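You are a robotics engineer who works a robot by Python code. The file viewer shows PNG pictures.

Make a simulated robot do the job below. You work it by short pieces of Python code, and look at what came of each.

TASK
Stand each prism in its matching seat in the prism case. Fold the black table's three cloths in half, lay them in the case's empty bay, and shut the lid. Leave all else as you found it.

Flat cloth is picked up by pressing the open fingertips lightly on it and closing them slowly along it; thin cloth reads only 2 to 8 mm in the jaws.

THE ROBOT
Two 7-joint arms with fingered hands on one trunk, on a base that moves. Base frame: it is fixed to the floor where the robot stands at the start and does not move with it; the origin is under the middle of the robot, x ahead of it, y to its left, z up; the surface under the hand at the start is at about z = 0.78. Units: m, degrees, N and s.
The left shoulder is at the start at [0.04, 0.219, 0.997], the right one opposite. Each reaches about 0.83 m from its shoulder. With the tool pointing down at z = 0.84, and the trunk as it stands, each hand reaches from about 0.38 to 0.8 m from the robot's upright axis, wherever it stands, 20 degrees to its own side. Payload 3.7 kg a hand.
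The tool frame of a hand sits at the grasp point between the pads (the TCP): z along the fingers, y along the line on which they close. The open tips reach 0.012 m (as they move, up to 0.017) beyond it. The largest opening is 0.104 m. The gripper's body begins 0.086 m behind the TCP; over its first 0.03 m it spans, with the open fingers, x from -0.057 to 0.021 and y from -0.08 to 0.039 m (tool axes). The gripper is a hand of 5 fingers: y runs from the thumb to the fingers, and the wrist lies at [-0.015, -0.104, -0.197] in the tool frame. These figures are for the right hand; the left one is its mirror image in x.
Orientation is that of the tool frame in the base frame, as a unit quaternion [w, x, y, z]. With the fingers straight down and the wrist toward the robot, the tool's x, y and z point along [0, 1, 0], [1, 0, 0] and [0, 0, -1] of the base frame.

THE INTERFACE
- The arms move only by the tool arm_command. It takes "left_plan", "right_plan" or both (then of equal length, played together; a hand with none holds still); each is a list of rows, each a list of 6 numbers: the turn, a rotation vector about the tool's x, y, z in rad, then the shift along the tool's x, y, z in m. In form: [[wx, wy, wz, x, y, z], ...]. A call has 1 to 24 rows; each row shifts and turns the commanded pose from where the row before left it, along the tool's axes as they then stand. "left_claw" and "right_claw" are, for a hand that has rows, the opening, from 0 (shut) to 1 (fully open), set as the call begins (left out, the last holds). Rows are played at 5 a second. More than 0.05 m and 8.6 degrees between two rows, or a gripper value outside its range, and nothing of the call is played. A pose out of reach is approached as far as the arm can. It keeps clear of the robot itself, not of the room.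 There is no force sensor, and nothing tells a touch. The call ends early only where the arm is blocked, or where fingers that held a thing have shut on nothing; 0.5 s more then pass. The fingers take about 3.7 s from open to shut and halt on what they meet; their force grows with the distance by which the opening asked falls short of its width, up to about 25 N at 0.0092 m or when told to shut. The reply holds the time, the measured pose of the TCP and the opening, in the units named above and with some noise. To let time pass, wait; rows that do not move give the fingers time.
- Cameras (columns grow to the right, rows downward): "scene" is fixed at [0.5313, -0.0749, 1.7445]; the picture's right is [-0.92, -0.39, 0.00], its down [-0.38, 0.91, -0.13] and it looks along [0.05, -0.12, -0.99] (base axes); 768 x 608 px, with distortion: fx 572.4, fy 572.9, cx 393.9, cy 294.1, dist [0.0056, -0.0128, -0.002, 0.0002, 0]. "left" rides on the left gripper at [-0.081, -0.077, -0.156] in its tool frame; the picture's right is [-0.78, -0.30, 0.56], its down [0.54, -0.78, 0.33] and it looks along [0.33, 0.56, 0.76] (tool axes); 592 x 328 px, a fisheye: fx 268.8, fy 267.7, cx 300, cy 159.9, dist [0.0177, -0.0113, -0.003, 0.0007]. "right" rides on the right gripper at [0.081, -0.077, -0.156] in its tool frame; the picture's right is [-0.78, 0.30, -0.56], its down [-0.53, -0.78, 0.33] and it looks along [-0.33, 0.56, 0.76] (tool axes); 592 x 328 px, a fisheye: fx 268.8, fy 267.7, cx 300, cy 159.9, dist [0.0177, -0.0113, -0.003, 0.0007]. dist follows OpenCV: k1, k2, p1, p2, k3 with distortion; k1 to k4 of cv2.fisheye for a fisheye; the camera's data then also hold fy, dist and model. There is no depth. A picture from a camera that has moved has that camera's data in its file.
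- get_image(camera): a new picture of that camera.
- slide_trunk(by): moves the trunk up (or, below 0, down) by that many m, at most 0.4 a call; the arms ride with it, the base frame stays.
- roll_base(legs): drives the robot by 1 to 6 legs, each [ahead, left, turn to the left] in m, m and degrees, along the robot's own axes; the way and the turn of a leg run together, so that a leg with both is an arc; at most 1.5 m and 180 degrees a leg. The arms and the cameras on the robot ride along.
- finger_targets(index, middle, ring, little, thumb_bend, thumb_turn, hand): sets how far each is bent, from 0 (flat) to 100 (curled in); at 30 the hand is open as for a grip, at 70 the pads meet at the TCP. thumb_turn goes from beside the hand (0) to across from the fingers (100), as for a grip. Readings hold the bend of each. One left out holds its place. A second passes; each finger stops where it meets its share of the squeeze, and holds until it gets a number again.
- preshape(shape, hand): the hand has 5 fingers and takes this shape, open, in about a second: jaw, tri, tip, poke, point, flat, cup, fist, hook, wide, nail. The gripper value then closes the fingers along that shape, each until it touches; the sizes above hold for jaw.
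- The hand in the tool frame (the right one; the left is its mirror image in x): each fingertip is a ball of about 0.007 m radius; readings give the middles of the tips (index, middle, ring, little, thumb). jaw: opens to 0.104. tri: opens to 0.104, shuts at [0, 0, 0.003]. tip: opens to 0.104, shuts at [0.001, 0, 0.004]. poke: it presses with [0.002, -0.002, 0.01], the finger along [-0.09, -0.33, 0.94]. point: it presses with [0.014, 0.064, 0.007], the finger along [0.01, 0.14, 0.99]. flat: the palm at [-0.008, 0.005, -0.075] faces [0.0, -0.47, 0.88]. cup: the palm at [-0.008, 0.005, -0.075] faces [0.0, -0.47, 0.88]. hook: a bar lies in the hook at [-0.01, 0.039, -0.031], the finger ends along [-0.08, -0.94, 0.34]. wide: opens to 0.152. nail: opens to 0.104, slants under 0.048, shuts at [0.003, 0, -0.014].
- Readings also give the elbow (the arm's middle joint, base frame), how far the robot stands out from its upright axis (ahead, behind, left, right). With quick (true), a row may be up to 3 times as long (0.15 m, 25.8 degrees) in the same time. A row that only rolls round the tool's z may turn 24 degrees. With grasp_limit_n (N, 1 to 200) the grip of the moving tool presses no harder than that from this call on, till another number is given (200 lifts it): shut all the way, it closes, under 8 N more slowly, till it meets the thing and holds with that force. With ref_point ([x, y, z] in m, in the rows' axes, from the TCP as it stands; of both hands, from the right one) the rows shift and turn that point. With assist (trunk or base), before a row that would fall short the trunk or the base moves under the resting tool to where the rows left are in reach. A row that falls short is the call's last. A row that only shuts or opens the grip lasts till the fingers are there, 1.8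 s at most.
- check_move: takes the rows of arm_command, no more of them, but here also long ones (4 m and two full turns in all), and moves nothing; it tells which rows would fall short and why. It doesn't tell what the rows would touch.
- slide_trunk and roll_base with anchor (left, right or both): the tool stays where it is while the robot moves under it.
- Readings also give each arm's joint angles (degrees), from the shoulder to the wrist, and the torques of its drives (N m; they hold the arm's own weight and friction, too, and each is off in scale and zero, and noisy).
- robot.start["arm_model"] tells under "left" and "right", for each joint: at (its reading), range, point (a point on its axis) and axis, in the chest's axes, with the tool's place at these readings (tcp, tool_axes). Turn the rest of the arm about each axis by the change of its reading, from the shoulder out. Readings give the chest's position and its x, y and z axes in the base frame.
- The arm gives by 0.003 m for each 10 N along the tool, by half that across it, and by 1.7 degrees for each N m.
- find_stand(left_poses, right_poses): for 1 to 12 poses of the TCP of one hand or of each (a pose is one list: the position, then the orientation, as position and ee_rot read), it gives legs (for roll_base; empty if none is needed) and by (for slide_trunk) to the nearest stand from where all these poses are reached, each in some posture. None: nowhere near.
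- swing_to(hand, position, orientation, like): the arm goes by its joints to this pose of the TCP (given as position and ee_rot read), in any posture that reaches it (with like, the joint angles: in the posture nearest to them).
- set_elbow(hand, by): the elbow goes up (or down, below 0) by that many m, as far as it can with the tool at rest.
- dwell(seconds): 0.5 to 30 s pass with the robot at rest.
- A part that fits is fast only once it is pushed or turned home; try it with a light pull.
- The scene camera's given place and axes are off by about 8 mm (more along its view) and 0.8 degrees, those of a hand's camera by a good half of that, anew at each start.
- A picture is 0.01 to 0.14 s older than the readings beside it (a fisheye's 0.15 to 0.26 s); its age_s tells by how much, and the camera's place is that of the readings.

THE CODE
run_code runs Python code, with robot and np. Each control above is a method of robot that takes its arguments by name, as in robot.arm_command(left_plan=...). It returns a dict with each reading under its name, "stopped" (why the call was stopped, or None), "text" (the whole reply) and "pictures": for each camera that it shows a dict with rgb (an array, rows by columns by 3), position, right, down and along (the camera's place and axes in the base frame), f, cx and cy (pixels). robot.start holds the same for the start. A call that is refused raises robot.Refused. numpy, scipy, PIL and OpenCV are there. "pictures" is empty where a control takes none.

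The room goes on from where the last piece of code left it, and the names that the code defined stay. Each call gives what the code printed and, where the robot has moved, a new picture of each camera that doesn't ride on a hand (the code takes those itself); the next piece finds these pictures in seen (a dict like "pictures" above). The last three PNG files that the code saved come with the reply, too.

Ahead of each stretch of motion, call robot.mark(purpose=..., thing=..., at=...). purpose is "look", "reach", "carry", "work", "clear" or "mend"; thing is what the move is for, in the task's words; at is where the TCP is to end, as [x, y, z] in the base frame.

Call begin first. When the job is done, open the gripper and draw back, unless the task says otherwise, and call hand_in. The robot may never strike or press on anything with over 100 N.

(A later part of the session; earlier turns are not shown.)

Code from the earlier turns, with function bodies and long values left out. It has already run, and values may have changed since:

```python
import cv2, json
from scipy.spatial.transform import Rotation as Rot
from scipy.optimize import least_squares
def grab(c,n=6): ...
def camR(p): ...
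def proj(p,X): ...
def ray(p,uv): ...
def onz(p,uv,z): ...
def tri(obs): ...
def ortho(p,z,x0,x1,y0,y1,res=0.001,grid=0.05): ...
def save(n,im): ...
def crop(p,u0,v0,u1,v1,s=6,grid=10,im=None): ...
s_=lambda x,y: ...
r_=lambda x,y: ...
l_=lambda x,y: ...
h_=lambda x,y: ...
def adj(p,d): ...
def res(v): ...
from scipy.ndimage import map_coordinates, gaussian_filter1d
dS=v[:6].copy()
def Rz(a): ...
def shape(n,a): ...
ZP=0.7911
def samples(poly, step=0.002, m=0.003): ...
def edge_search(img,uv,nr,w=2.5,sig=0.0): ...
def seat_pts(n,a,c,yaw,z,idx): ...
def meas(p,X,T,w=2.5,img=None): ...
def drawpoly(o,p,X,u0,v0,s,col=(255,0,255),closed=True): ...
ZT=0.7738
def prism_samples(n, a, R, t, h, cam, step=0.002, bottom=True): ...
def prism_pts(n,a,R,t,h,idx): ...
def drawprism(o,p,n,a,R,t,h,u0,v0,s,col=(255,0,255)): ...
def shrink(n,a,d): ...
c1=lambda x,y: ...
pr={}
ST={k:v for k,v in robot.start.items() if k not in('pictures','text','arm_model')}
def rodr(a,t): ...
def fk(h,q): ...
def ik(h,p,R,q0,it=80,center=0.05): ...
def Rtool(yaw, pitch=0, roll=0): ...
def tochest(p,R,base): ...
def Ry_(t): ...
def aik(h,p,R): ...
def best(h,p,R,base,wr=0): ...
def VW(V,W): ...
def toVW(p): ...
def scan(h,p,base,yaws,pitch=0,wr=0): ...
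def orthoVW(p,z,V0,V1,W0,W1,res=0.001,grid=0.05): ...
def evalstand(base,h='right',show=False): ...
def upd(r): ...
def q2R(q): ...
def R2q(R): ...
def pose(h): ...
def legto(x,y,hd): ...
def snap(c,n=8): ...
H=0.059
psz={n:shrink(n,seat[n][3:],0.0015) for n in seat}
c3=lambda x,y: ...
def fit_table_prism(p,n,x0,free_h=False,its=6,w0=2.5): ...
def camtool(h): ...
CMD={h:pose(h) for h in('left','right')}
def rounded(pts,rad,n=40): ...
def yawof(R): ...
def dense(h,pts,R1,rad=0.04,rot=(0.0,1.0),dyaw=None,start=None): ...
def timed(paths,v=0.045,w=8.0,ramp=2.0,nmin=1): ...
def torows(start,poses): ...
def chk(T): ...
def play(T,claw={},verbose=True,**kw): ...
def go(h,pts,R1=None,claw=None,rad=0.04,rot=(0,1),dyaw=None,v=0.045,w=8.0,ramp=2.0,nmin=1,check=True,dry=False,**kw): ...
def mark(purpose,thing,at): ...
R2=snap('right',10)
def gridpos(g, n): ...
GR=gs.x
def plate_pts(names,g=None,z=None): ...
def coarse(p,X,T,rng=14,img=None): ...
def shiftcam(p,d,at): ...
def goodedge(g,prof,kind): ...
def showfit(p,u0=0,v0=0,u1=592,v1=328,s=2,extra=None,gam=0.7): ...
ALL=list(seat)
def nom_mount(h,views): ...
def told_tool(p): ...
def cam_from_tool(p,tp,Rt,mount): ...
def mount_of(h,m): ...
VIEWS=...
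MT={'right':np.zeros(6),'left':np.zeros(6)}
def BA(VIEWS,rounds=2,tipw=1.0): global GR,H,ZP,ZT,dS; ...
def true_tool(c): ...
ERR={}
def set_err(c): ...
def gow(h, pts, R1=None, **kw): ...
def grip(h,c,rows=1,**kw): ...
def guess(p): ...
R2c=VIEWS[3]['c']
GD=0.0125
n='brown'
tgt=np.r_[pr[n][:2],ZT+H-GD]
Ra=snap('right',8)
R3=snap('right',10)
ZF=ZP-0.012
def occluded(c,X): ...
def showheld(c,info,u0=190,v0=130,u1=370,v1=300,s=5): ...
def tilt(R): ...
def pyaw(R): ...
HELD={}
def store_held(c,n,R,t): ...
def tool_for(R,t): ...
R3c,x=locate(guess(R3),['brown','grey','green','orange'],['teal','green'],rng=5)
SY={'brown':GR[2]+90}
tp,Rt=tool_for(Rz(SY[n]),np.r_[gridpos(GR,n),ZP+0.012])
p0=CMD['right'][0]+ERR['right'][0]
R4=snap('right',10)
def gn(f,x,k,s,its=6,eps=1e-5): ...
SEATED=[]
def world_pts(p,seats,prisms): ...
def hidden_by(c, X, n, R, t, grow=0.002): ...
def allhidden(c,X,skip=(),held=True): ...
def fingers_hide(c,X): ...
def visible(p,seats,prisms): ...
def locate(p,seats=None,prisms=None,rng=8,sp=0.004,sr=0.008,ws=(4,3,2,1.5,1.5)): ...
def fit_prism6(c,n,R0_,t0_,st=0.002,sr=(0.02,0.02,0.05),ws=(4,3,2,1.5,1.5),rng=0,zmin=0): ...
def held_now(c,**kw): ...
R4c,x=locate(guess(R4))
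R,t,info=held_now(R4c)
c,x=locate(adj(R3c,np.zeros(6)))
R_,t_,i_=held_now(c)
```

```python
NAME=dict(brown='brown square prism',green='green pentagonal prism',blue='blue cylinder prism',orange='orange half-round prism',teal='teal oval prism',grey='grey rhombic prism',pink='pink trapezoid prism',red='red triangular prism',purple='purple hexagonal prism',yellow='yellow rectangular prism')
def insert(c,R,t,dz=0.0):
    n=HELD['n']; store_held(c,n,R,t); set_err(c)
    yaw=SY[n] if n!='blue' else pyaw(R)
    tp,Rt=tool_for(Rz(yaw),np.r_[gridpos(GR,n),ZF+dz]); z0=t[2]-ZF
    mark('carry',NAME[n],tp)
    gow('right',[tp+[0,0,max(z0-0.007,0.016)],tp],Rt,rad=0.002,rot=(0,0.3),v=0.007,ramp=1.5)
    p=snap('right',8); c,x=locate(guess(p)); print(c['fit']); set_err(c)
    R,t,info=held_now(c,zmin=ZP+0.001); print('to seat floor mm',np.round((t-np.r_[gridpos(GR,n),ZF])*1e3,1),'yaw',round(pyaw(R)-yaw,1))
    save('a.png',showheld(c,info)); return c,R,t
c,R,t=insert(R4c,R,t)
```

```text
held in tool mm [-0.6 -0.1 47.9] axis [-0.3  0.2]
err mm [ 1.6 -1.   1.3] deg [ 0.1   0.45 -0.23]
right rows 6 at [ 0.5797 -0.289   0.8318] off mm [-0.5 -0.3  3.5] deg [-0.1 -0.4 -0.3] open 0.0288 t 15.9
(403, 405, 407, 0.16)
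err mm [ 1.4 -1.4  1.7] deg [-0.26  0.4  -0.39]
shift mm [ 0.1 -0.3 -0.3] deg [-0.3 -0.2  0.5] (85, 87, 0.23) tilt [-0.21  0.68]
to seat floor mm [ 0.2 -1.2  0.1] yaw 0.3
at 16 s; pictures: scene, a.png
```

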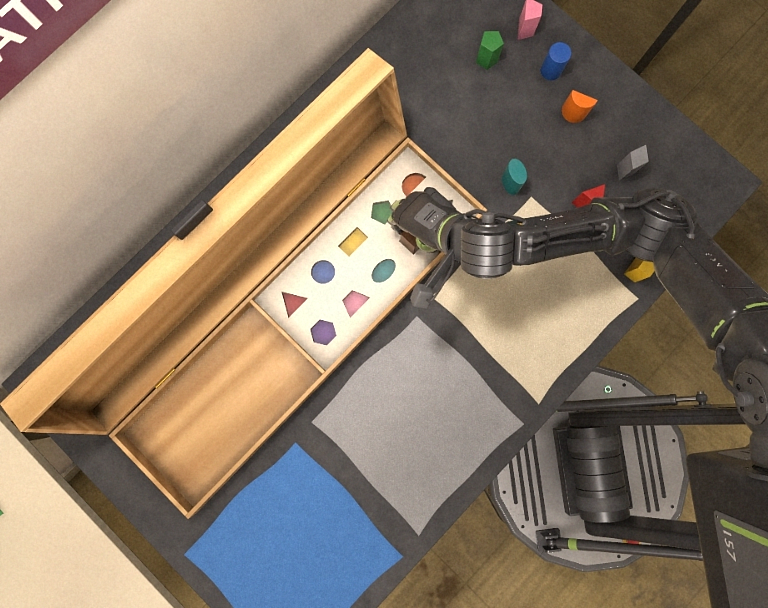

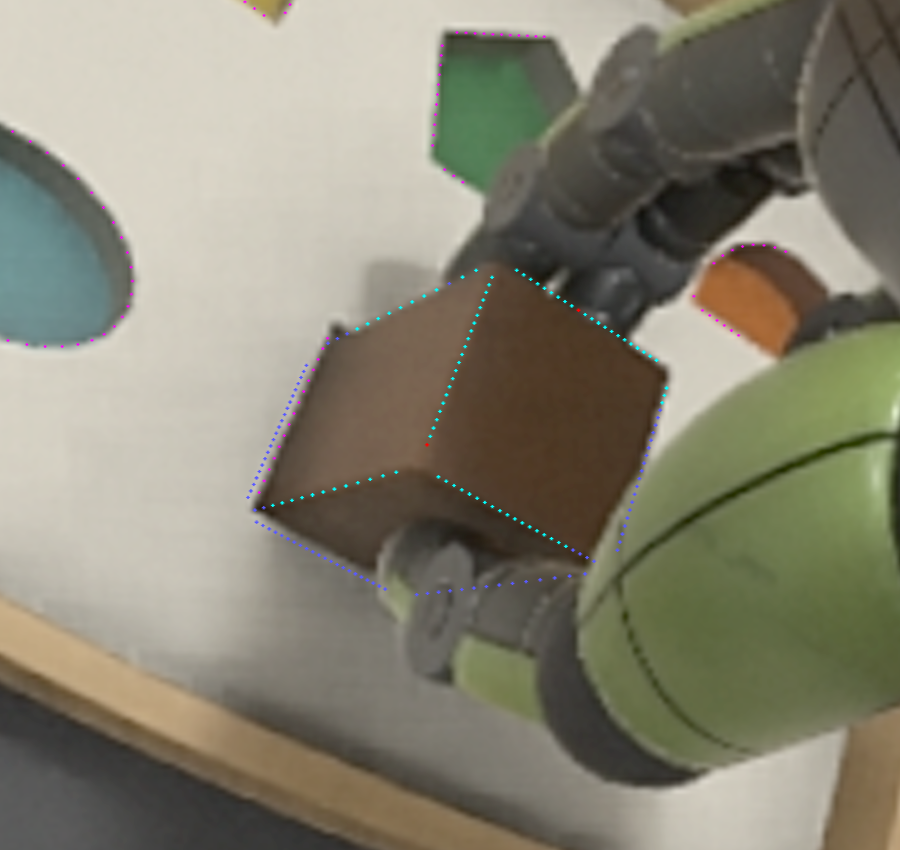

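```python
def chkpath(h,ws,steps=4):
    # ws: list of (pos,yaw) with unwrapped yaws
    p,R=CMD[h]; y=yawof(R); ps=[]
    for p1,y1 in ws:
        k=max(1,int(abs(y1-y)/45)+1)
        for f in np.arange(1,k+1)/k: ps.append((p+(np.array(p1)-p)*f,Rtool(y+(y1-y)*f)))
        p=np.array(p1); y=y1
    t=robot.check_move(**{h+'_plan':torows(CMD[h],ps)})['text'].split('\n'); return len(ps),t[0]
cur=CMD['right'][0]; y0=yawof(CMD['right'][1])
for n,a,b in[('yellow',73,67.7),('yellow',163,-22.3),('yellow',-17,-22.3),('yellow',-107,-112),('pink',-76,67.7),('orange',88,-22.3),('purple',47.6,-22.3),('purple',47.6,37.7),('purple',17.6,7.7),('red',11.2,-22.3),('red',71.2,37.7),('grey',26.8,12.2),('teal',41,-22.3),('green',-30,-22.3),('blue',-22,-22)]:
    P=pr[n][:2]; Sx=gridpos(GR,n)
    print(n,a,b,chkpath('right',[(np.r_[cur[:2],.89],y0),(np.r_[P,.89],a),(np.r_[P,.82],a),(np.r_[P,.90],a),(np.r_[Sx,.90],b),(np.r_[Sx,.828],b)]))
print(ST['right_joint angles'],ST['right_elbow'])
```

```text
yellow 73 67.7 (8, 'every row is in reach')
yellow 163 -22.3 (14, 'every row is in reach')
yellow -17 -22.3 (6, 'right hand would fall short: row 2, 3, 4, 5 (row 2: joint 4 at its end (1 is at the shoulder); short by 0.228 m and 2.0 degrees; another posture of the arm reaches the last pose; with assist the robot looks for a place from which the rows are in reach)')
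yellow -107 -112 (7, 'right hand would fall short: row 2, 3, 4, 5, 6, 7 (row 2: joint 4, 6 at its end (1 is at the shoulder); short by 0.011 m and 2.0 degrees; another posture of the arm reaches the last pose; with assist the robot looks for a place from which the rows are in reach)')
pink -76 67.7 (10, 'every row is in reach')
orange 88 -22.3 (10, 'every row is in reach')
purple 47.6 -22.3 (8, 'every row is in reach')
purple 47.6 37.7 (7, 'every row is in reach')
purple 17.6 7.7 (6, 'every row is in reach')
red 11.2 -22.3 (6, 'every row is in reach')
red 71.2 37.7 (8, 'every row is in reach')
grey 26.8 12.2 (7, 'every row is in reach')
teal 41 -22.3 (8, 'every row is in reach')
green -30 -22.3 (6, 'every row is in reach')
blue -22 -22 (6, 'every row is in reach')
[-0.1, 48.5, 12.8, 112.6, 20.9, -92.0, 51.9] [0.2471, -0.414, 0.921]
at 16 s; pictures: scene
```

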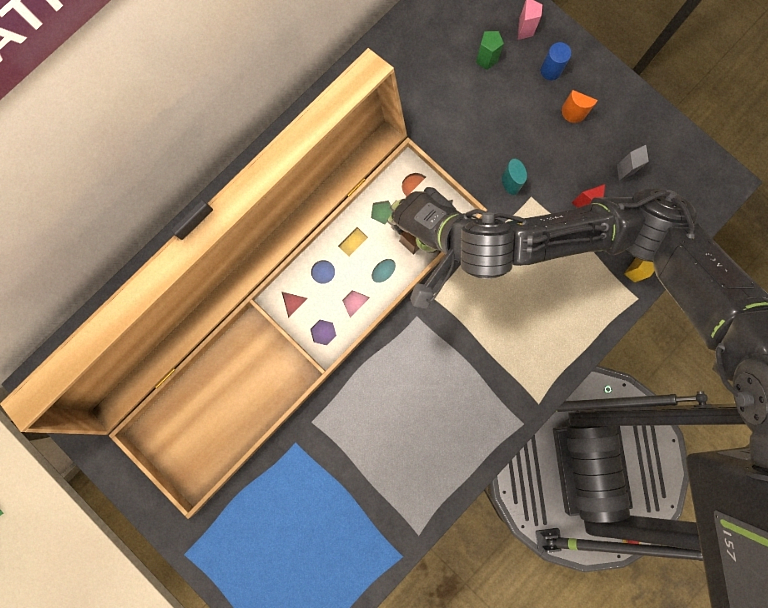

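```python
def ball_y(P2,x,sgn,r=0.0062):
    # y of a ball coming from side sgn at lateral x when it touches the polygon
    Q=np.vstack([a+(b-a)*np.linspace(0,1,60)[:,None] for a,b in zip(P2,np.roll(P2,-1,0))]); d=r*r-(Q[:,0]-x)**2; k=d>0
    return sgn*np.max(sgn*Q[k,1]+np.sqrt(d[k])) if k.any() else np.nan
def grasp_geom(n,loc_dir,ox=None):
    # loc_dir: direction of tool y in the prism's own axes; gives the prism centre in tool x,y and the width
    a=np.radians(loc_dir); ey=np.array([np.cos(a),np.sin(a)]); ex=np.array([-np.sin(a),np.cos(a)]); P2=shape(n,psz[n]); P2=np.c_[P2@ex,P2@ey]
    if ox is None:
        xs=np.arange(-0.012,0.012,0.0001); d=[abs(ball_y(P2+[o,0],0.0088,1)-ball_y(P2+[o,0],-0.0079,1))+abs(o-0.0005)*0.01 for o in xs]; ox=xs[np.nanargmin(d)]
    yf=(ball_y(P2+[ox,0],0.0088,1)+ball_y(P2+[ox,0],-0.0079,1))/2; yt=ball_y(P2+[ox,0],0.0004,-1); oy=-(yf+yt)/2-0.0005
    return np.array([ox,oy]),yf-yt-0.0124,P2+[ox,oy]
GRASP={'red':(0,None),'pink':(112,None),'purple':(0,0.0005),'yellow':(-90,0.0005),'grey':(34.5,None),'teal':(0,0.0005),'orange':(0,0.0005),'green':(0,0.0005),'blue':(0,0.0005)}
PY={'red':120,'pink':0,'purple':120,'yellow':0,'grey':0,'teal':180,'orange':0,'green':-144,'blue':0}   # symmetry turn added to the measured yaw
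for n,(d,ox) in GRASP.items(): o,w,P2=grasp_geom(n,d,ox); print(n,np.round(o*1e3,1),round(w*1e3,1),'pick yaw',round(pr[n][2]+PY[n]+d,1),'place',round(GR[2]+d,1))
def pick_pose(n):
    d,ox=GRASP[n]; o,w,P2=grasp_geom(n,d,ox); Rt=Rtool(pr[n][2]+PY[n]+d); return np.r_[pr[n][:2],ZT+H-GD]-Rt@np.r_[o,0],Rt,w
def release(t,R,extra=0.014):
    n=HELD['n']; mark('clear',NAME[n],CMD['right'][0]); grip('right',(ST['right_opening']+0.002+extra)/0.104)
    pr[n]=np.r_[t[:2],pyaw(R)]; SEATED.append(n); HELD.clear()
def approach(n,hover=0.035,zs=0.895,dyaw=None):
    tp,Rt,w=pick_pose(n); hp=np.r_[tp[:2],ZT+H+hover]; p0=CMD['right'][0]+ERR['right'][0]
    mark('reach',NAME[n],hp)
    gow('right',[np.r_[p0[:2],zs],np.r_[hp[:2],zs],hp],Rt,claw=(w+0.022)/0.104,rad=0.035,rot=(0.1,0.97),dyaw=dyaw)
    print(ST['right_joint angles'],ST['right_elbow'])
    p=snap('right',8); c,x=locate(guess(p),rng=10); print(c['fit']); set_err(c); save('a.png',showfit(c)); return c
release(t,R)
c=approach('red')
```

```text
red [ 0.5 -2.3] 27.1 pick yaw 11.2 place -22.4
pink [-2.7 -2.1] 33.8 pick yaw -54.0 place 89.6
purple [ 0.5 -0.5] 36.1 pick yaw 47.6 place -22.4
yellow [ 0.5 -0.5] 43.7 pick yaw 72.8 place -112.4
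grey [ 0.4 -0.5] 27.9 pick yaw 26.7 place 12.1
teal [ 0.5 -0.1] 26.6 pick yaw 41.3 place -22.4
orange [0.5 0.1] 21.1 pick yaw 87.7 place -22.4
green [ 0.5 -0.2] 32.9 pick yaw -30.3 place -22.4
blue [0.5 0.2] 35.8 pick yaw 112.2 place -22.4
opening 0.0454 tips [[0.0093, 0.0291, 0.0033], [-0.0083, 0.0304, 0.0041], [0.0002, -0.0295, 0.0034]] t 17.2
right rows 11 at [ 0.3257 -0.4622  0.8666] off mm [-0.9  0.5  0.6] deg [-0.2 -0.1 -0. ] open 0.0485 t 20.5
[-39.0, 17.1, 88.1, 126.2, 72.2, -94.1, -25.3] [0.0049, -0.3973, 0.896]
(546, 564, 573, 0.23)
err mm [-1.7 -0.9 -1.5] deg [-0.41 -0.27 -0.06]
at 21 s; pictures: scene, a.png
```

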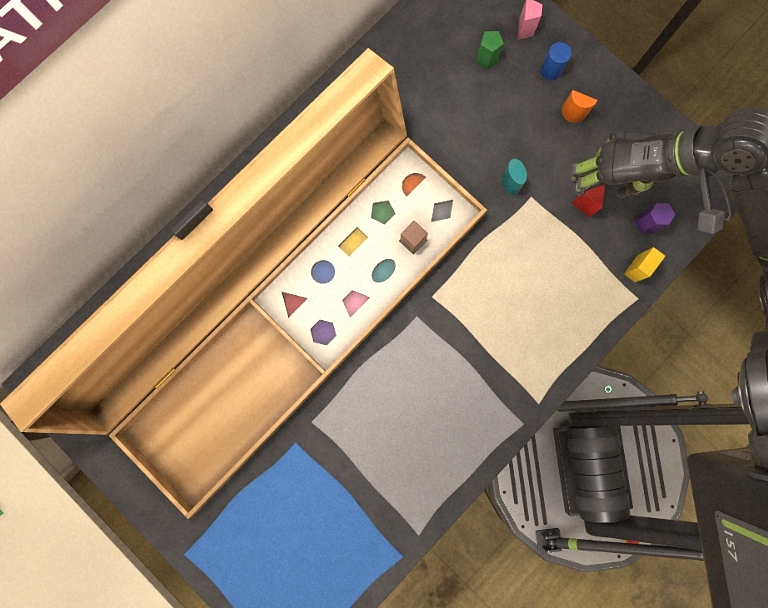

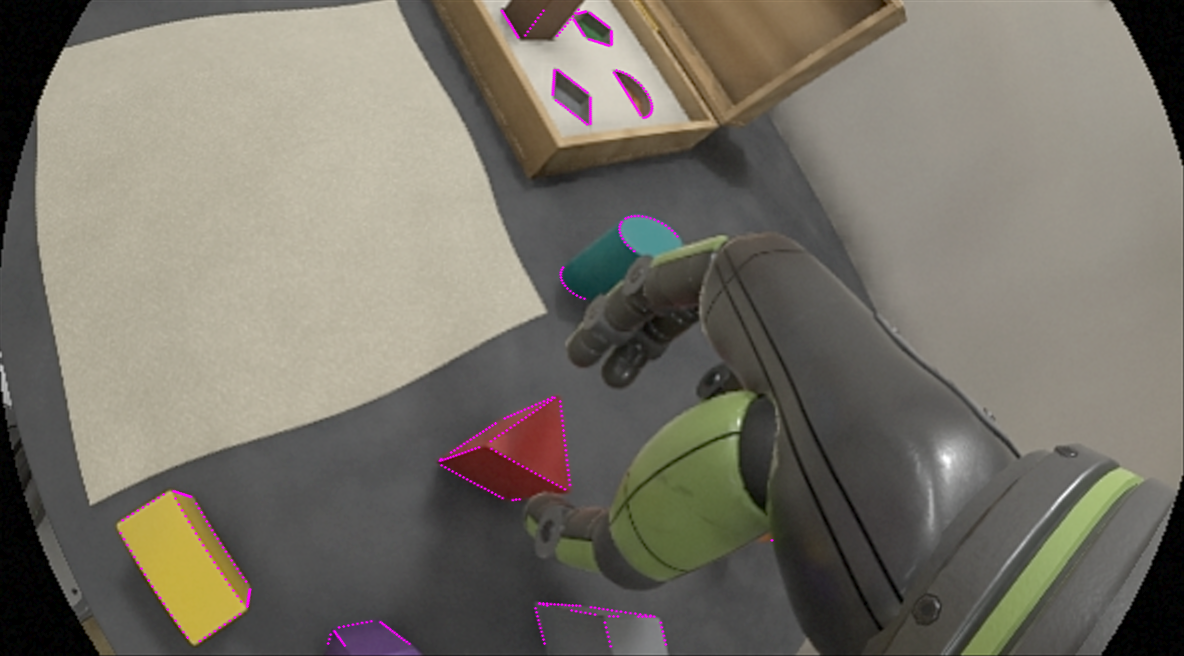

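```python
GRASP['yellow']=(90,0.0005); PY['yellow']=-180; PY['blue']=-22-pr['blue'][2]
for n in PY: SY[n]=GR[2]
def pick(c,n,force=12):
    R,t,info=fit_prism6(c,n,Rz(pr[n][2]),np.r_[pr[n][:2],ZT],st=[.003,.003,1e-5],sr=(1e-4,1e-4,0.05 if n!='blue' else 1e-4),ws=(3,2,1.5)); print('local',np.round(info['x'][:2]*1e3,1),np.round(np.degrees(info['x'][5]),1),info['fit'])
    assert np.abs(info['x'][:2]).max()<0.004
    pr[n]=np.r_[t[:2],pr[n][2]+np.degrees(info['x'][5])]
    tp,Rt,w=pick_pose(n); mark('reach',NAME[n],tp)
    gow('right',[tp+[0,0,0.03],tp],Rt,claw=(w+0.014)/0.104,rad=0.012,v=0.022,rot=(0,0.5))
    grip('right',0,grasp_limit_n=force)
    p=snap('right',8); g=guess(p); store_held(g,n,Rz(pr[n][2]+PY[n]),np.r_[pr[n][:2],ZT]); c,x=locate(g,rng=0); print(c['fit']); set_err(c)
    R,t,info=fit_prism6(c,n,Rz(pr[n][2]+PY[n]),np.r_[pr[n][:2],ZT],st=[.003,.003,.001],sr=(0.03,0.03,0.08 if n!='blue' else 1e-4),ws=(5,4,3,2,1.5,1.5))
    print('moved mm',np.round(info['x'][:3]*1e3,1),'deg',np.round(np.degrees(info['x'][3:]),1),info['fit']); store_held(c,n,R,t); save('a.png',showheld(c,info))
    return c,R,t,info
def carry(zs=0.91,dyaw=None,**kw):
    n=HELD['n']; tp,Rt=tool_for(Rz(SY[n]),np.r_[gridpos(GR,n),ZP+0.012]); p0=CMD['right'][0]+ERR['right'][0]
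    mark('carry',NAME[n],tp)
    gow('right',[np.r_[p0[:2],zs],np.r_[tp[:2],zs],tp],Rt,rad=0.04,rot=(0.1,0.9),dyaw=dyaw,**kw)
    print(ST['right_joint angles'],ST['right_elbow'])
    p=snap('right',10); c,x=locate(guess(p),rng=10); print(c['fit']); set_err(c)
    R,t,info=held_now(c,sr=(0.03,0.03,0.05 if n!='blue' else 1e-4)); print('to seat mm',np.round((t-np.r_[gridpos(GR,n),ZP])*1e3,1),'yaw',round(pyaw(R)-SY[n],1))
    save('b.png',showheld(c,info)); save('c.png',showfit(c)); return c,R,t,info
c,R,t,info=pick(c,'red')
```

```text
local [-0.1  0.1] 0.1 (177, 179, 0.21)
right rows 5 at [ 0.329  -0.4631  0.8222] off mm [-0.6 -0.   0.5] deg [ 0.1  0.  -0.3] open 0.0399 t 22.0
opening 0.0178 tips [[0.0098, 0.0186, 0.003], [-0.0102, 0.0131, 0.0048], [0.0011, -0.0177, 0.0035]] t 23.7
held in tool mm [ 0.5 -2.3 46.8] axis [-0. -0.]
(299, 308, 312, 0.25)
err mm [-0.5 -0.7 -2.2] deg [ 0.22 -0.03 -0.33]
moved mm [1.6 1.2 2.4] deg [ 3.  -0.6 -4.1] (95, 113, 0.33)
held in tool mm [ 2.9 -0.5 43.7] axis [-2.1 -1.4]
at 24 s; pictures: scene, a.png
```

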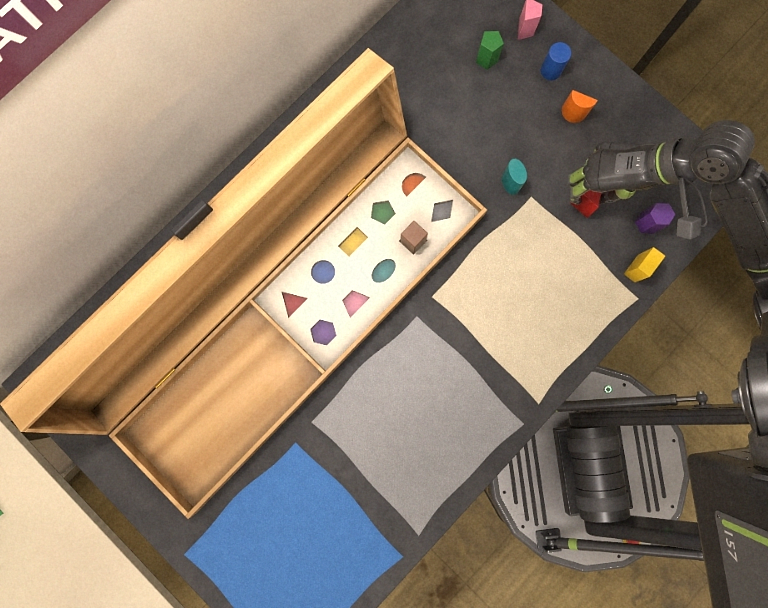

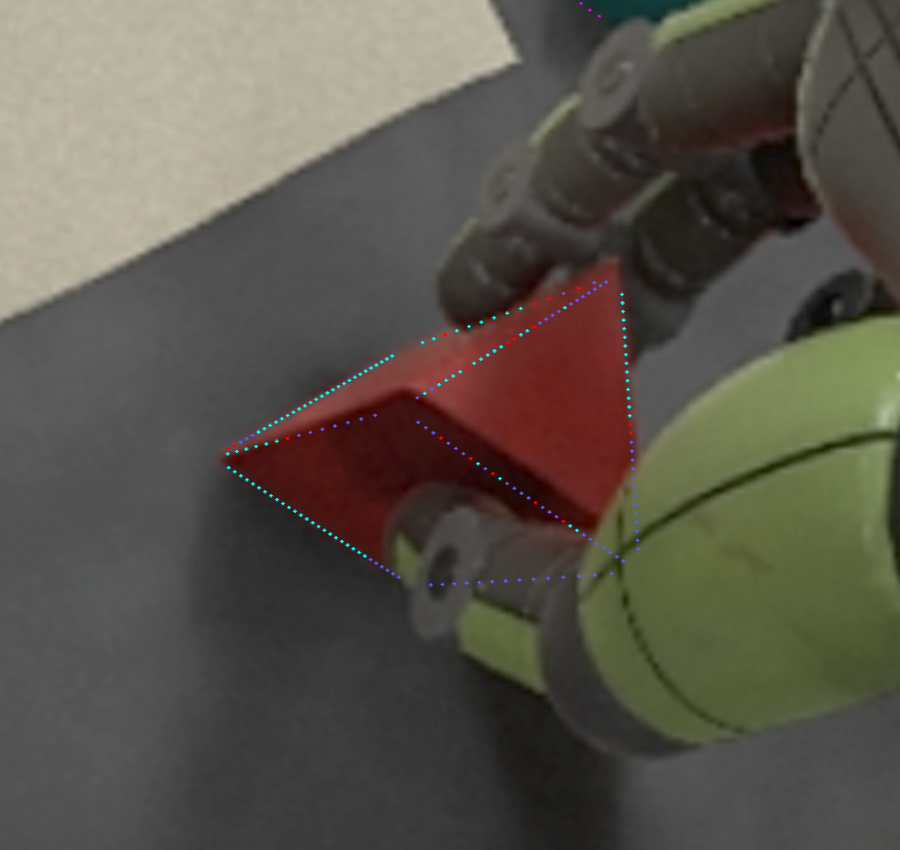

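```python
def edge_score(c,n,R,t,zmin=0):
    g_=(n,psz[n],R,t,H); X,T=prism_pts(*g_,prism_samples(*g_,c['position'],step=0.0012)); k=~occluded(c,X)&(X[:,2]>zmin); X,T=X[k],T[k]
    m,nr,g,prof=meas(c,X,T,1.5); e=((proj(c,X)-m)*nr).sum(1); return np.mean(np.minimum(g,8)/8*np.exp(-0.5*(e/0.45)**2))
def fit_multi(c,n,R0_,t0_,N=14,zmin=0,seed=0,s_t=0.002,s_r=0.06):
    rs=np.random.RandomState(seed); bs=None; piv=np.array([0,0,H-0.016])
    for i in range(N):
        d=rs.randn(6)*[s_t,s_t,s_t/2,s_r,s_r,s_r*(n!='blue')]*(i>0); R=Rot.from_rotvec(d[3:]).as_matrix()@R0_; t=t0_+R0_@piv+d[:3]-R@piv
        R,t,info=fit_prism6(c,n,R,t,st=0.004,sr=(0.1,0.1,0.1 if n!='blue' else 1e-4),ws=(6,4,3,2,1.5),zmin=zmin); s=edge_score(c,n,R,t,zmin)
        if bs is None or s>bs[0]: bs=(s,R,t)
    R,t,info=fit_prism6(c,n,bs[1],bs[2],st=0.003,sr=(0.05,0.05,0.1 if n!='blue' else 1e-4),ws=(2,1.5),zmin=zmin); print('score',round(bs[0],2),info['fit']); return R,t,info
n='red'
R,t,info=fit_multi(c,n,Rz(pr[n][2]+PY[n]),np.r_[pr[n][:2],ZT],N=20)
print((t-np.r_[pr[n][:2],ZT])*1e3,tilt(R),pyaw(R)-pr[n][2]-PY[n]); store_held(c,n,R,t); save('a.png',showheld(c,info))
Sx=adj(snap('scene',10),dS); o=crop(Sx,555,165,635,235,12); drawprism(o,Sx,n,psz[n],R,t,H,555,165,12,(0,255,255)); save('b.png',o)
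```

```text
score 0.71 (124, 135, 0.26)
[2.0693 3.3417 2.145 ] [ 2.51 -1.9 ] -3.568206830338042
held in tool mm [ 2.8 -0.7 44. ] axis [-1.7  2. ]
at 24 s; pictures: a.png, b.png
```

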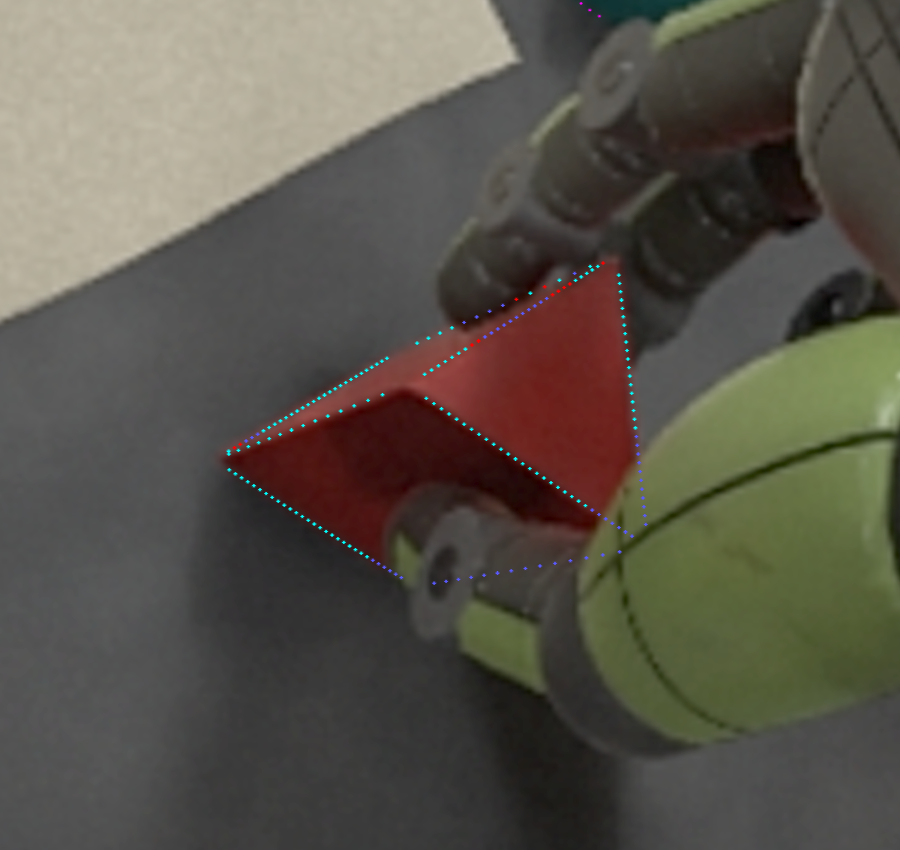

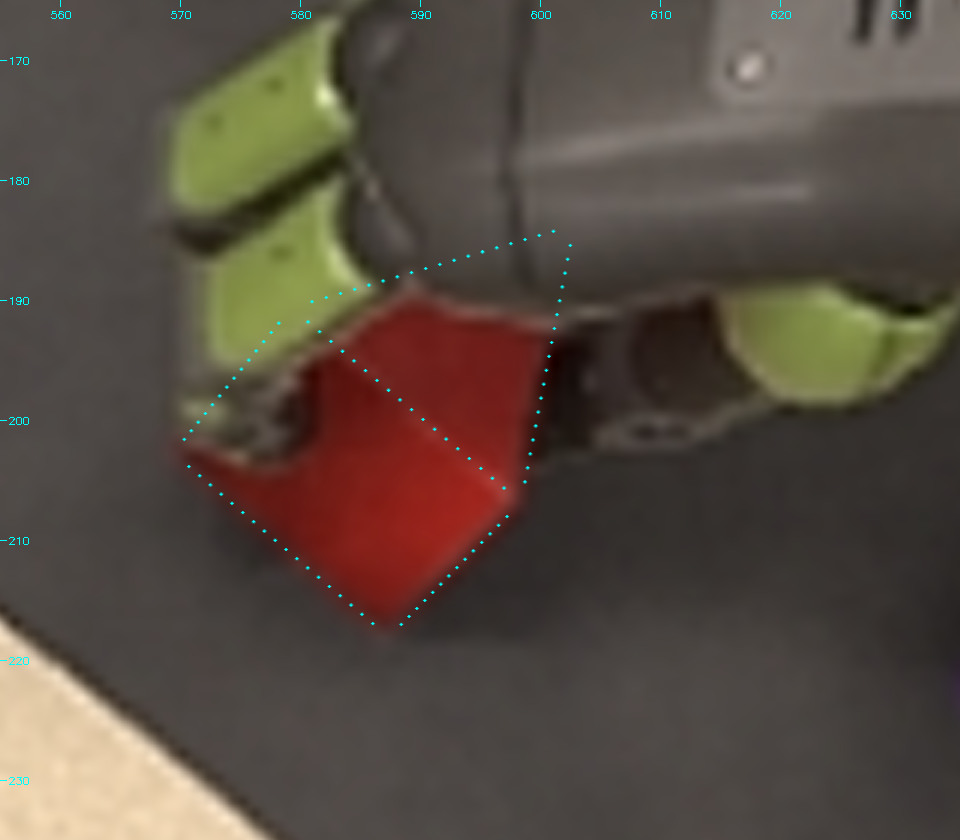

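```python
c,R,t,info=carry()
Sx=adj(snap('scene',10),dS); u,v_=proj(Sx,t); o=crop(Sx,u-40,v_-40,u+40,v_+30,12); drawprism(o,Sx,n,psz[n],R,t,H,u-40,v_-40,12,(0,255,255)); save('a.png',o)
print([ST['right_fingertips'][i] for i in(0,1,4)])
```

```text
right rows 17 at [ 0.7295 -0.1182  0.8534] off mm [-0.7 -0.4  1.5] deg [ 0.1  0.1 -0.1] open 0.0191 t 28.3
[51.5, 35.1, -30.3, 70.7, 14.0, -86.5, 53.9] [0.3919, -0.2621, 0.9751]
(158, 159, 167, 0.12)
err mm [ 2.  -2.7 -3.1] deg [-0.21  0.07 -0.63]
shift mm [-1.1  3.8  4.6] deg [ 0.6 -0.7  0.6] (108, 123, 0.27) tilt [-0.56 -0.14]
to seat mm [ 1.9  1.9 15.6] yaw 0.3
[[0.0098, 0.0186, 0.003], [-0.0092, 0.0137, 0.0034], [0.0011, -0.0177, 0.0035]]
at 28 s; pictures: scene, b.png, c.png, a.png
```

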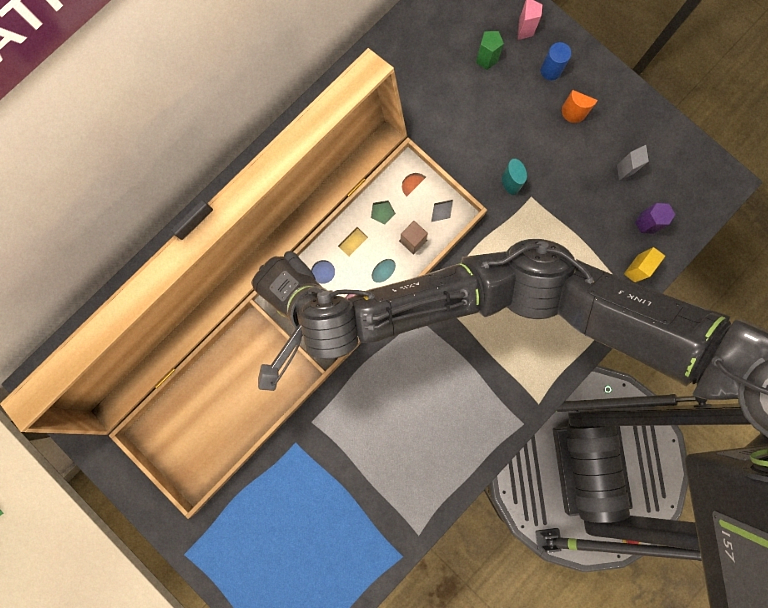

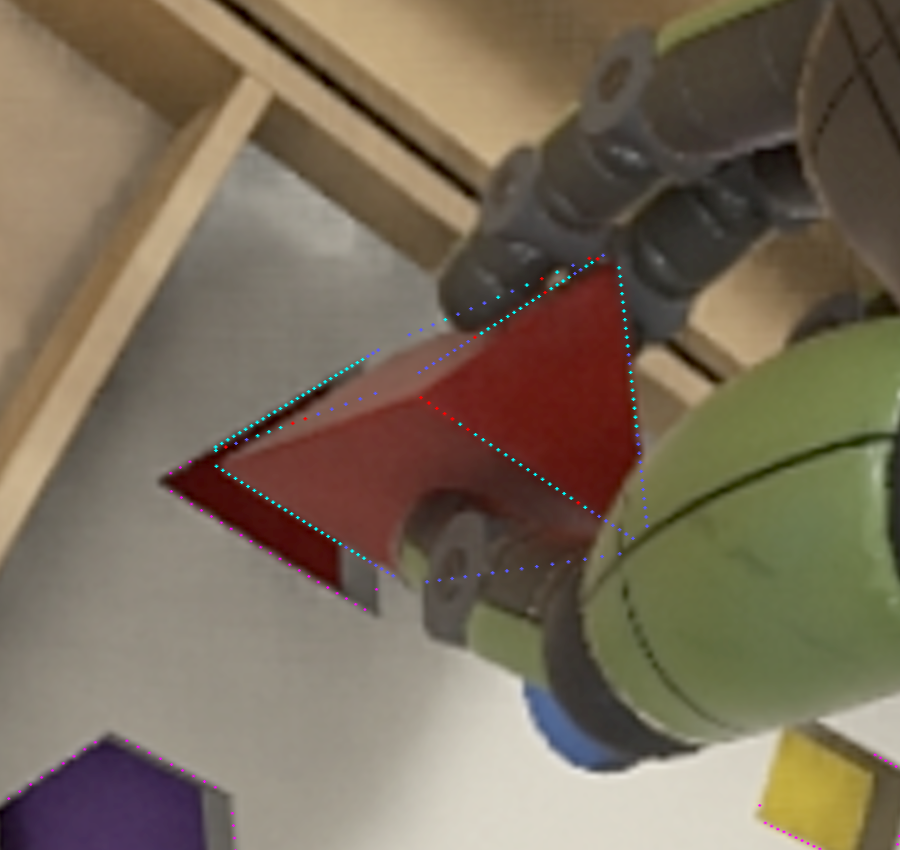

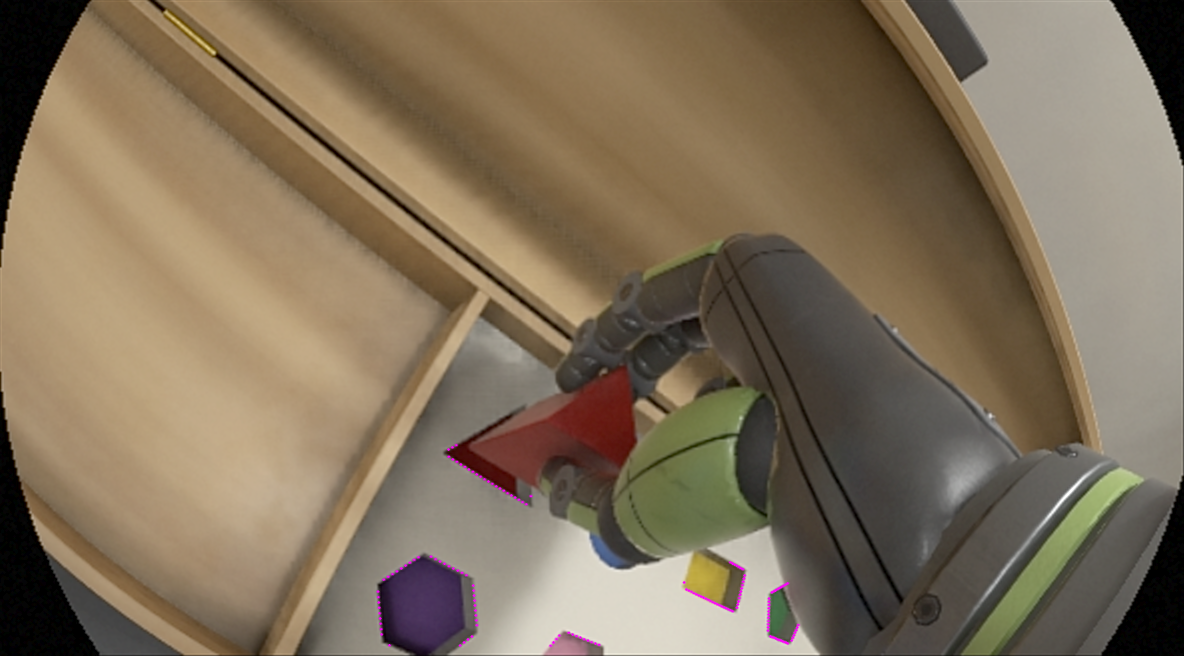

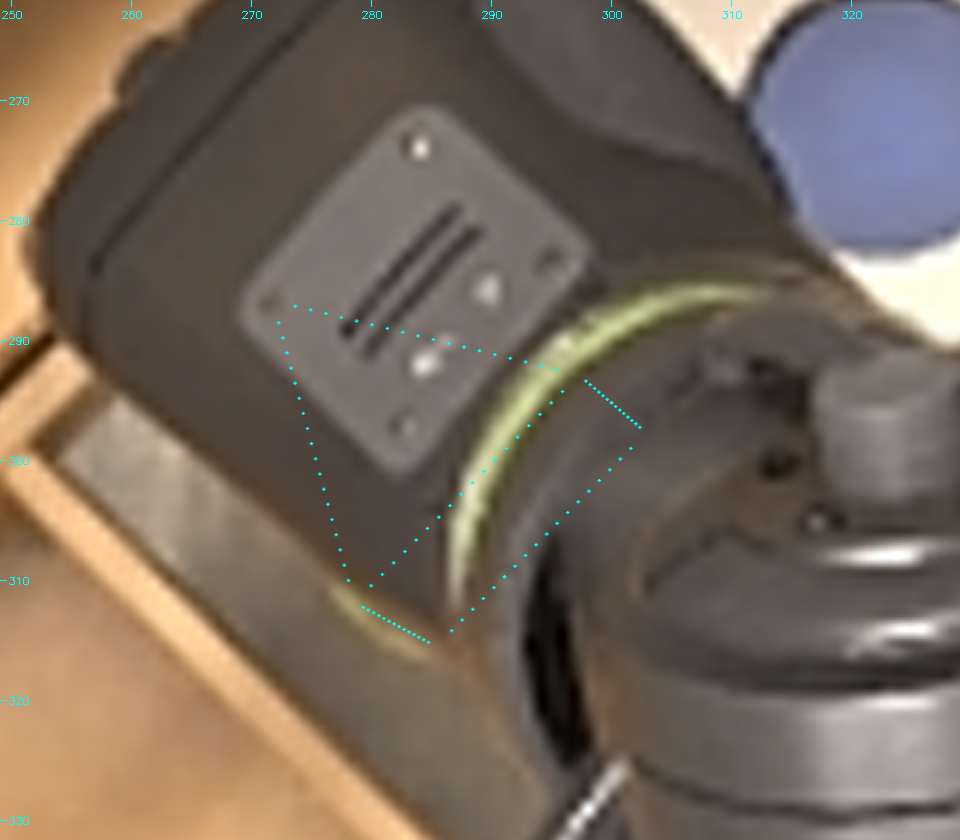

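```python
def near_seat_edge(c,X,T,d=2.2):
    A,B=plate_pts(ALL); k=~allhidden(c,A); A,B=A[k],B[k]
    ua=proj(c,A); ta=proj(c,A+B*1e-4)-ua; ta/=np.linalg.norm(ta,axis=1,keepdims=True)+1e-12
    ux=proj(c,X); tx=proj(c,X+T*1e-4)-ux; tx/=np.linalg.norm(tx,axis=1,keepdims=True)+1e-12
    return ((np.linalg.norm(ux[:,None]-ua[None],axis=2)<d)&(np.abs(tx@ta.T)>0.8)).any(1)
def fit_prism6(c,n,R0_,t0_,st=0.002,sr=(0.02,0.02,0.05),ws=(4,3,2,1.5,1.5),zmin=0,x0=None,avoid=True):
    def ps(x):
        R=Rot.from_rotvec(x[3:]).as_matrix()@R0_; piv=np.array([0,0,H-0.016]); return R,t0_+R0_@piv+x[:3]-R@piv
    x=np.zeros(6) if x0 is None else x0; st=np.ones(3)*st
    for w in ws:
        g_=(n,psz[n],*ps(x),H); idx=prism_samples(*g_,c['position'],step=0.0012); X,T=prism_pts(*g_,idx); m,nr,g,prof=meas(c,X,T,w)
        ok=(g>1.5)&~occluded(c,X)&(X[:,2]>zmin)&~allhidden(c,X,skip=[n])
        if avoid: ok&=~near_seat_edge(c,X,T,w+1.0)
        f=lambda x:np.r_[((proj(c,prism_pts(n,psz[n],*ps(x),H,idx)[0][ok])-m[ok])*nr[ok]).sum(1),x[:3]/st*0.7,x[3:]/np.array(sr)*0.7]
        x,Cv=gn(f,x,ok.sum(),w/3)
    R,t=ps(x); X=prism_pts(n,psz[n],R,t,H,idx)[0]; e=((proj(c,X)-m)*nr).sum(1); inl=ok&(np.abs(e)<0.8)
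    return R,t,dict(X=X,inl=inl,ok=ok,x=x,fit=(int(inl.sum()),int(ok.sum()),round(float(e[inl].std()),2)),sd=np.sqrt(np.diag(Cv)))
def corner_init(c,n,R0_,t0_,cs,st=0.002,sr=0.05):
    # cs: pixels of corners; each is matched to the nearest model corner
    P2=shape(n,psz[n]); Vx=np.vstack([np.c_[P2,np.full(len(P2),z)] for z in(0,H)]); piv=np.array([0,0,H-0.016]); cs=np.array(cs)
    k=np.linalg.norm(proj(c,Vx@R0_.T+t0_)[None]-cs[:,None],axis=2).argmin(1)
    def f(x):
        R=Rot.from_rotvec(x[3:]).as_matrix()@R0_; t=t0_+R0_@piv+x[:3]-R@piv; return np.r_[(proj(c,Vx[k]@R.T+t)-cs).ravel()*2,x[:3]/st,x[3:]/sr]
    x,_=gn(f,np.zeros(6),0,1); print('corner res',np.round(f(x)[:2*len(cs)]/2,1)); return x
z_=lambda x,y:(190+x/5,130+y/5)
tp,Rt=true_tool(c); R0_,t0_=Rt@HELD['R'],tp+Rt@HELD['t']
x0=corner_init(c,n,R0_,t0_,[z_(220,463),z_(415,393),z_(618,258)]); print(x0)
R,t,info=held_now(c,x0=x0,ws=(1.5,1.2,1.2),sr=(0.06,0.06,0.1)); print('to seat mm',np.round((t-np.r_[gridpos(GR,n),ZP])*1e3,1),'yaw',round(pyaw(R)-SY[n],1),info['sd'])
save('a.png',showheld(c,info,210,150,340,280,8))
```

```text
corner res [-0.1  0.1 -0.1  0.   0.2 -0.1]
[-0.0001 -0.0015 -0.0008  0.0031 -0.005   0.0181]
shift mm [-0.8 -0.2  0.5] deg [ 0.7 -0.2  1.4] (127, 130, 0.24) tilt [-0.11 -0.23]
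to seat mm [ 1.8 -2.  11.5] yaw 1.1 [0.0003 0.0006 0.0009 0.0067 0.0038 0.0062]
at 28 s; pictures: a.png
```

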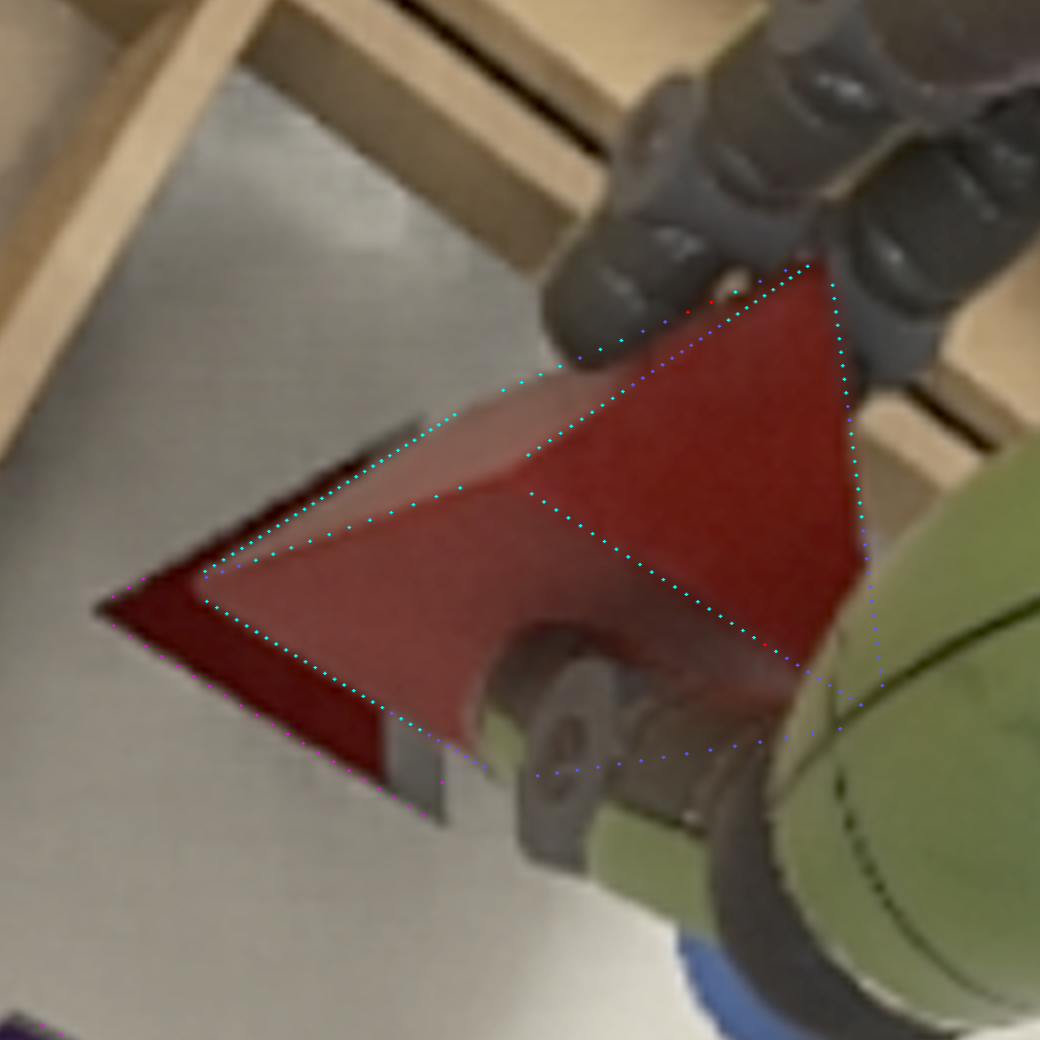

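```python
def insert(c,R,t,dz=0.0,mid=False):
    n=HELD['n']; store_held(c,n,R,t); set_err(c)
    yaw=SY[n] if n!='blue' else pyaw(R); sr=(0.03,0.03,0.05 if n!='blue' else 1e-4)
    tp,Rt=tool_for(Rz(yaw),np.r_[gridpos(GR,n),ZF+dz]); z0=t[2]-ZF
    mark('carry',NAME[n],tp)
    legs=[[tp+[0,0,max(z0-0.006,0.016)],tp+[0,0,0.007]],[tp]] if mid else [[tp+[0,0,max(z0-0.006,0.016)],tp]]
    for i,l in enumerate(legs):
        gow('right',l,Rt,rad=0.002,rot=(0,0.3),v=0.007,ramp=1.5)
        p=snap('right',8); c,x=locate(guess(p),rng=0); E=ERR['right']; set_err(c); ERR['right']=E
        R,t,info=held_now(c,zmin=ZP+0.001,ws=(3,2,1.5,1.2),sr=sr); d=t-np.r_[gridpos(GR,n),ZF]; print('to seat floor mm',np.round(d*1e3,1),'yaw',round(pyaw(R)-yaw,1))
        save('a.png',showheld(c,info,210,150,340,280,7))
        if i<len(legs)-1 and (d[2]>0.0098 or np.abs(tilt(R)).max()>2.5): print('NOT ENTERED'); return c,R,t,False
    set_err(c); ok=d[2]<0.003 and np.abs(d[:2]).max()<0.003 and np.abs(tilt(R)).max()<3
    print('seated' if ok else 'CHECK'); return c,R,t,ok
c,R,t,ok=insert(c,R,t,mid=True)
```

```text
held in tool mm [ 2.9 -1.4 43.5] axis [-2.4  2. ]
err mm [ 2.  -2.7 -3.1] deg [-0.21  0.07 -0.63]
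right rows 4 at [ 0.7282 -0.116   0.8375] off mm [-0.3 -0.4  2.1] deg [-0.1 -0.1 -0.2] open 0.0191 t 29.4
err mm [ 1.6 -4.2 -2.4] deg [-0.52  0.19 -0.88]
shift mm [ 0.4  0.2 -0.6] deg [ 0.8 -0.7 -0.5] (84, 86, 0.29) tilt [-0.6  -0.52]
to seat floor mm [ 0.4 -0.9  7.2] yaw -0.8
right rows 3 at [ 0.7281 -0.1153  0.8315] off mm [-0.4  0.3  3.1] deg [-0.1 -0.1 -0.2] open 0.0191 t 30.3
err mm [ 1.4 -3.8 -2.9] deg [-0.54  0.19 -0.91]
shift mm [-0.1  0.1 -0.4] deg [-0.5  0.9 -0.9] (75, 80, 0.32) tilt [0.99 0.81]
to seat floor mm [-1.4 -1.6 -0.2] yaw -1.2
err mm [ 1.4 -3.8 -2.9] deg [-0.54  0.19 -0.91]
seated
at 30 s; pictures: scene, a.png
```

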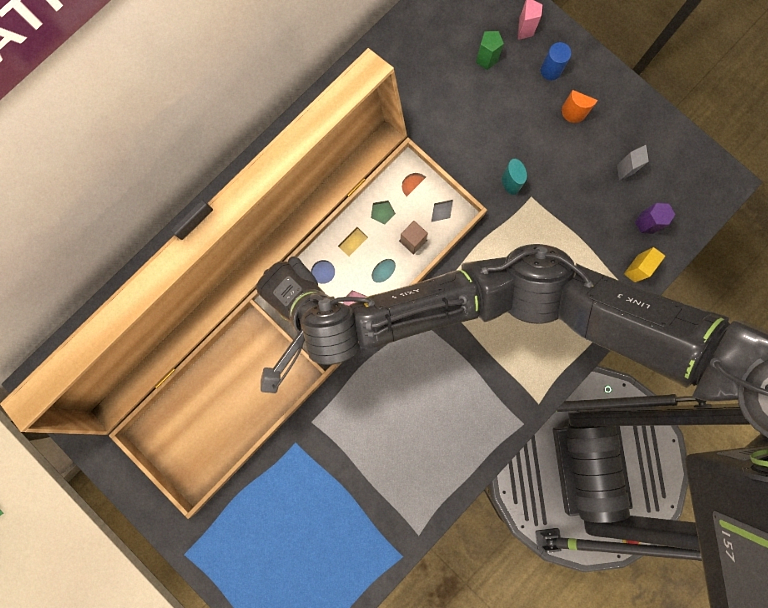

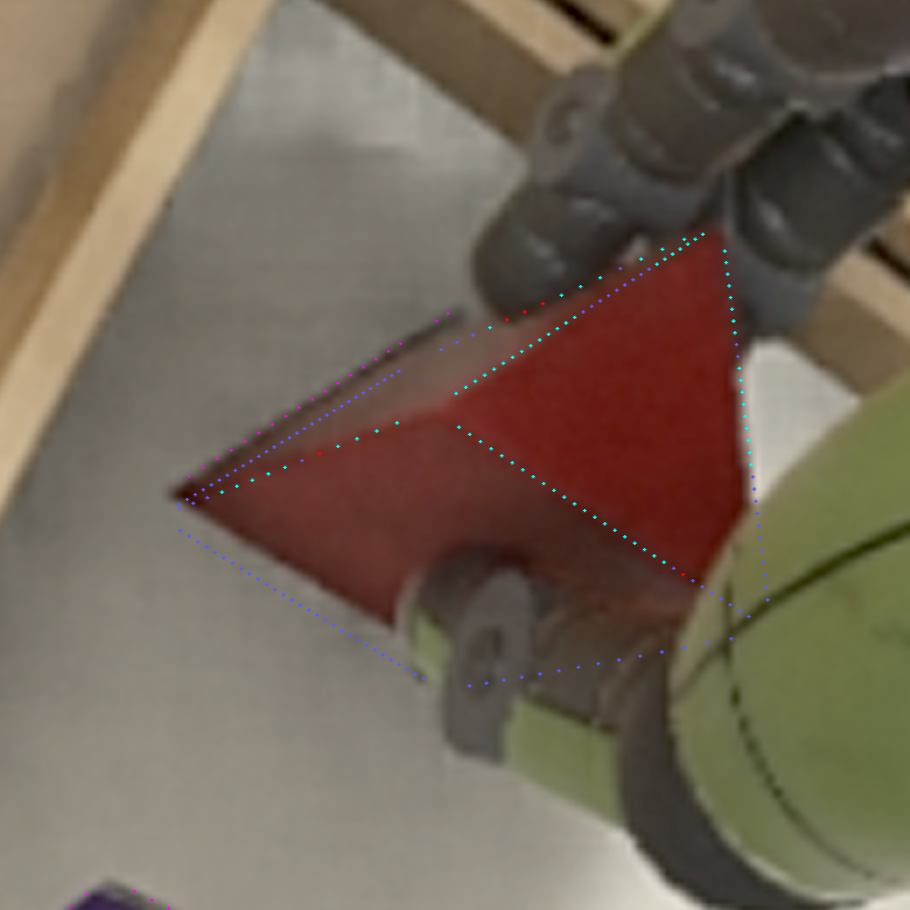

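```python
cur=CMD['right'][0]; y0=yawof(CMD['right'][1]); n='pink'; P=pr[n][:2]; Sx=gridpos(GR,n); a,b=-54,89.6
k=chkpath('right',[(np.r_[cur[:2],.895],y0),(np.r_[P,.895],a),(np.r_[P,.82],a),(np.r_[P,.91],a),(np.r_[Sx,.91],b),(np.r_[Sx,.828],b)]); print(k)
assert 'every row' in k[1]
release(t,R,0.022)
c=approach('pink')
```

```text
(9, 'every row is in reach')
opening 0.0424 tips [[0.0089, 0.0289, 0.0039], [-0.0088, 0.0288, 0.004], [-0.0006, -0.0291, 0.0029]] t 31.8
right rows 18 at [ 0.5339 -0.7317  0.8718] off mm [-1.   1.   1.1] deg [-0.1 -0.   0.1] open 0.055 t 36.6
[-20.0, 64.4, 64.7, 53.4, 32.3, -69.6, 19.8] [0.2258, -0.4861, 1.0111]
(236, 243, 247, 0.29)
err mm [ 0.9 -0.7  0. ] deg [ 0.08  0.11 -0.03]
at 37 s; pictures: scene, a.png
```

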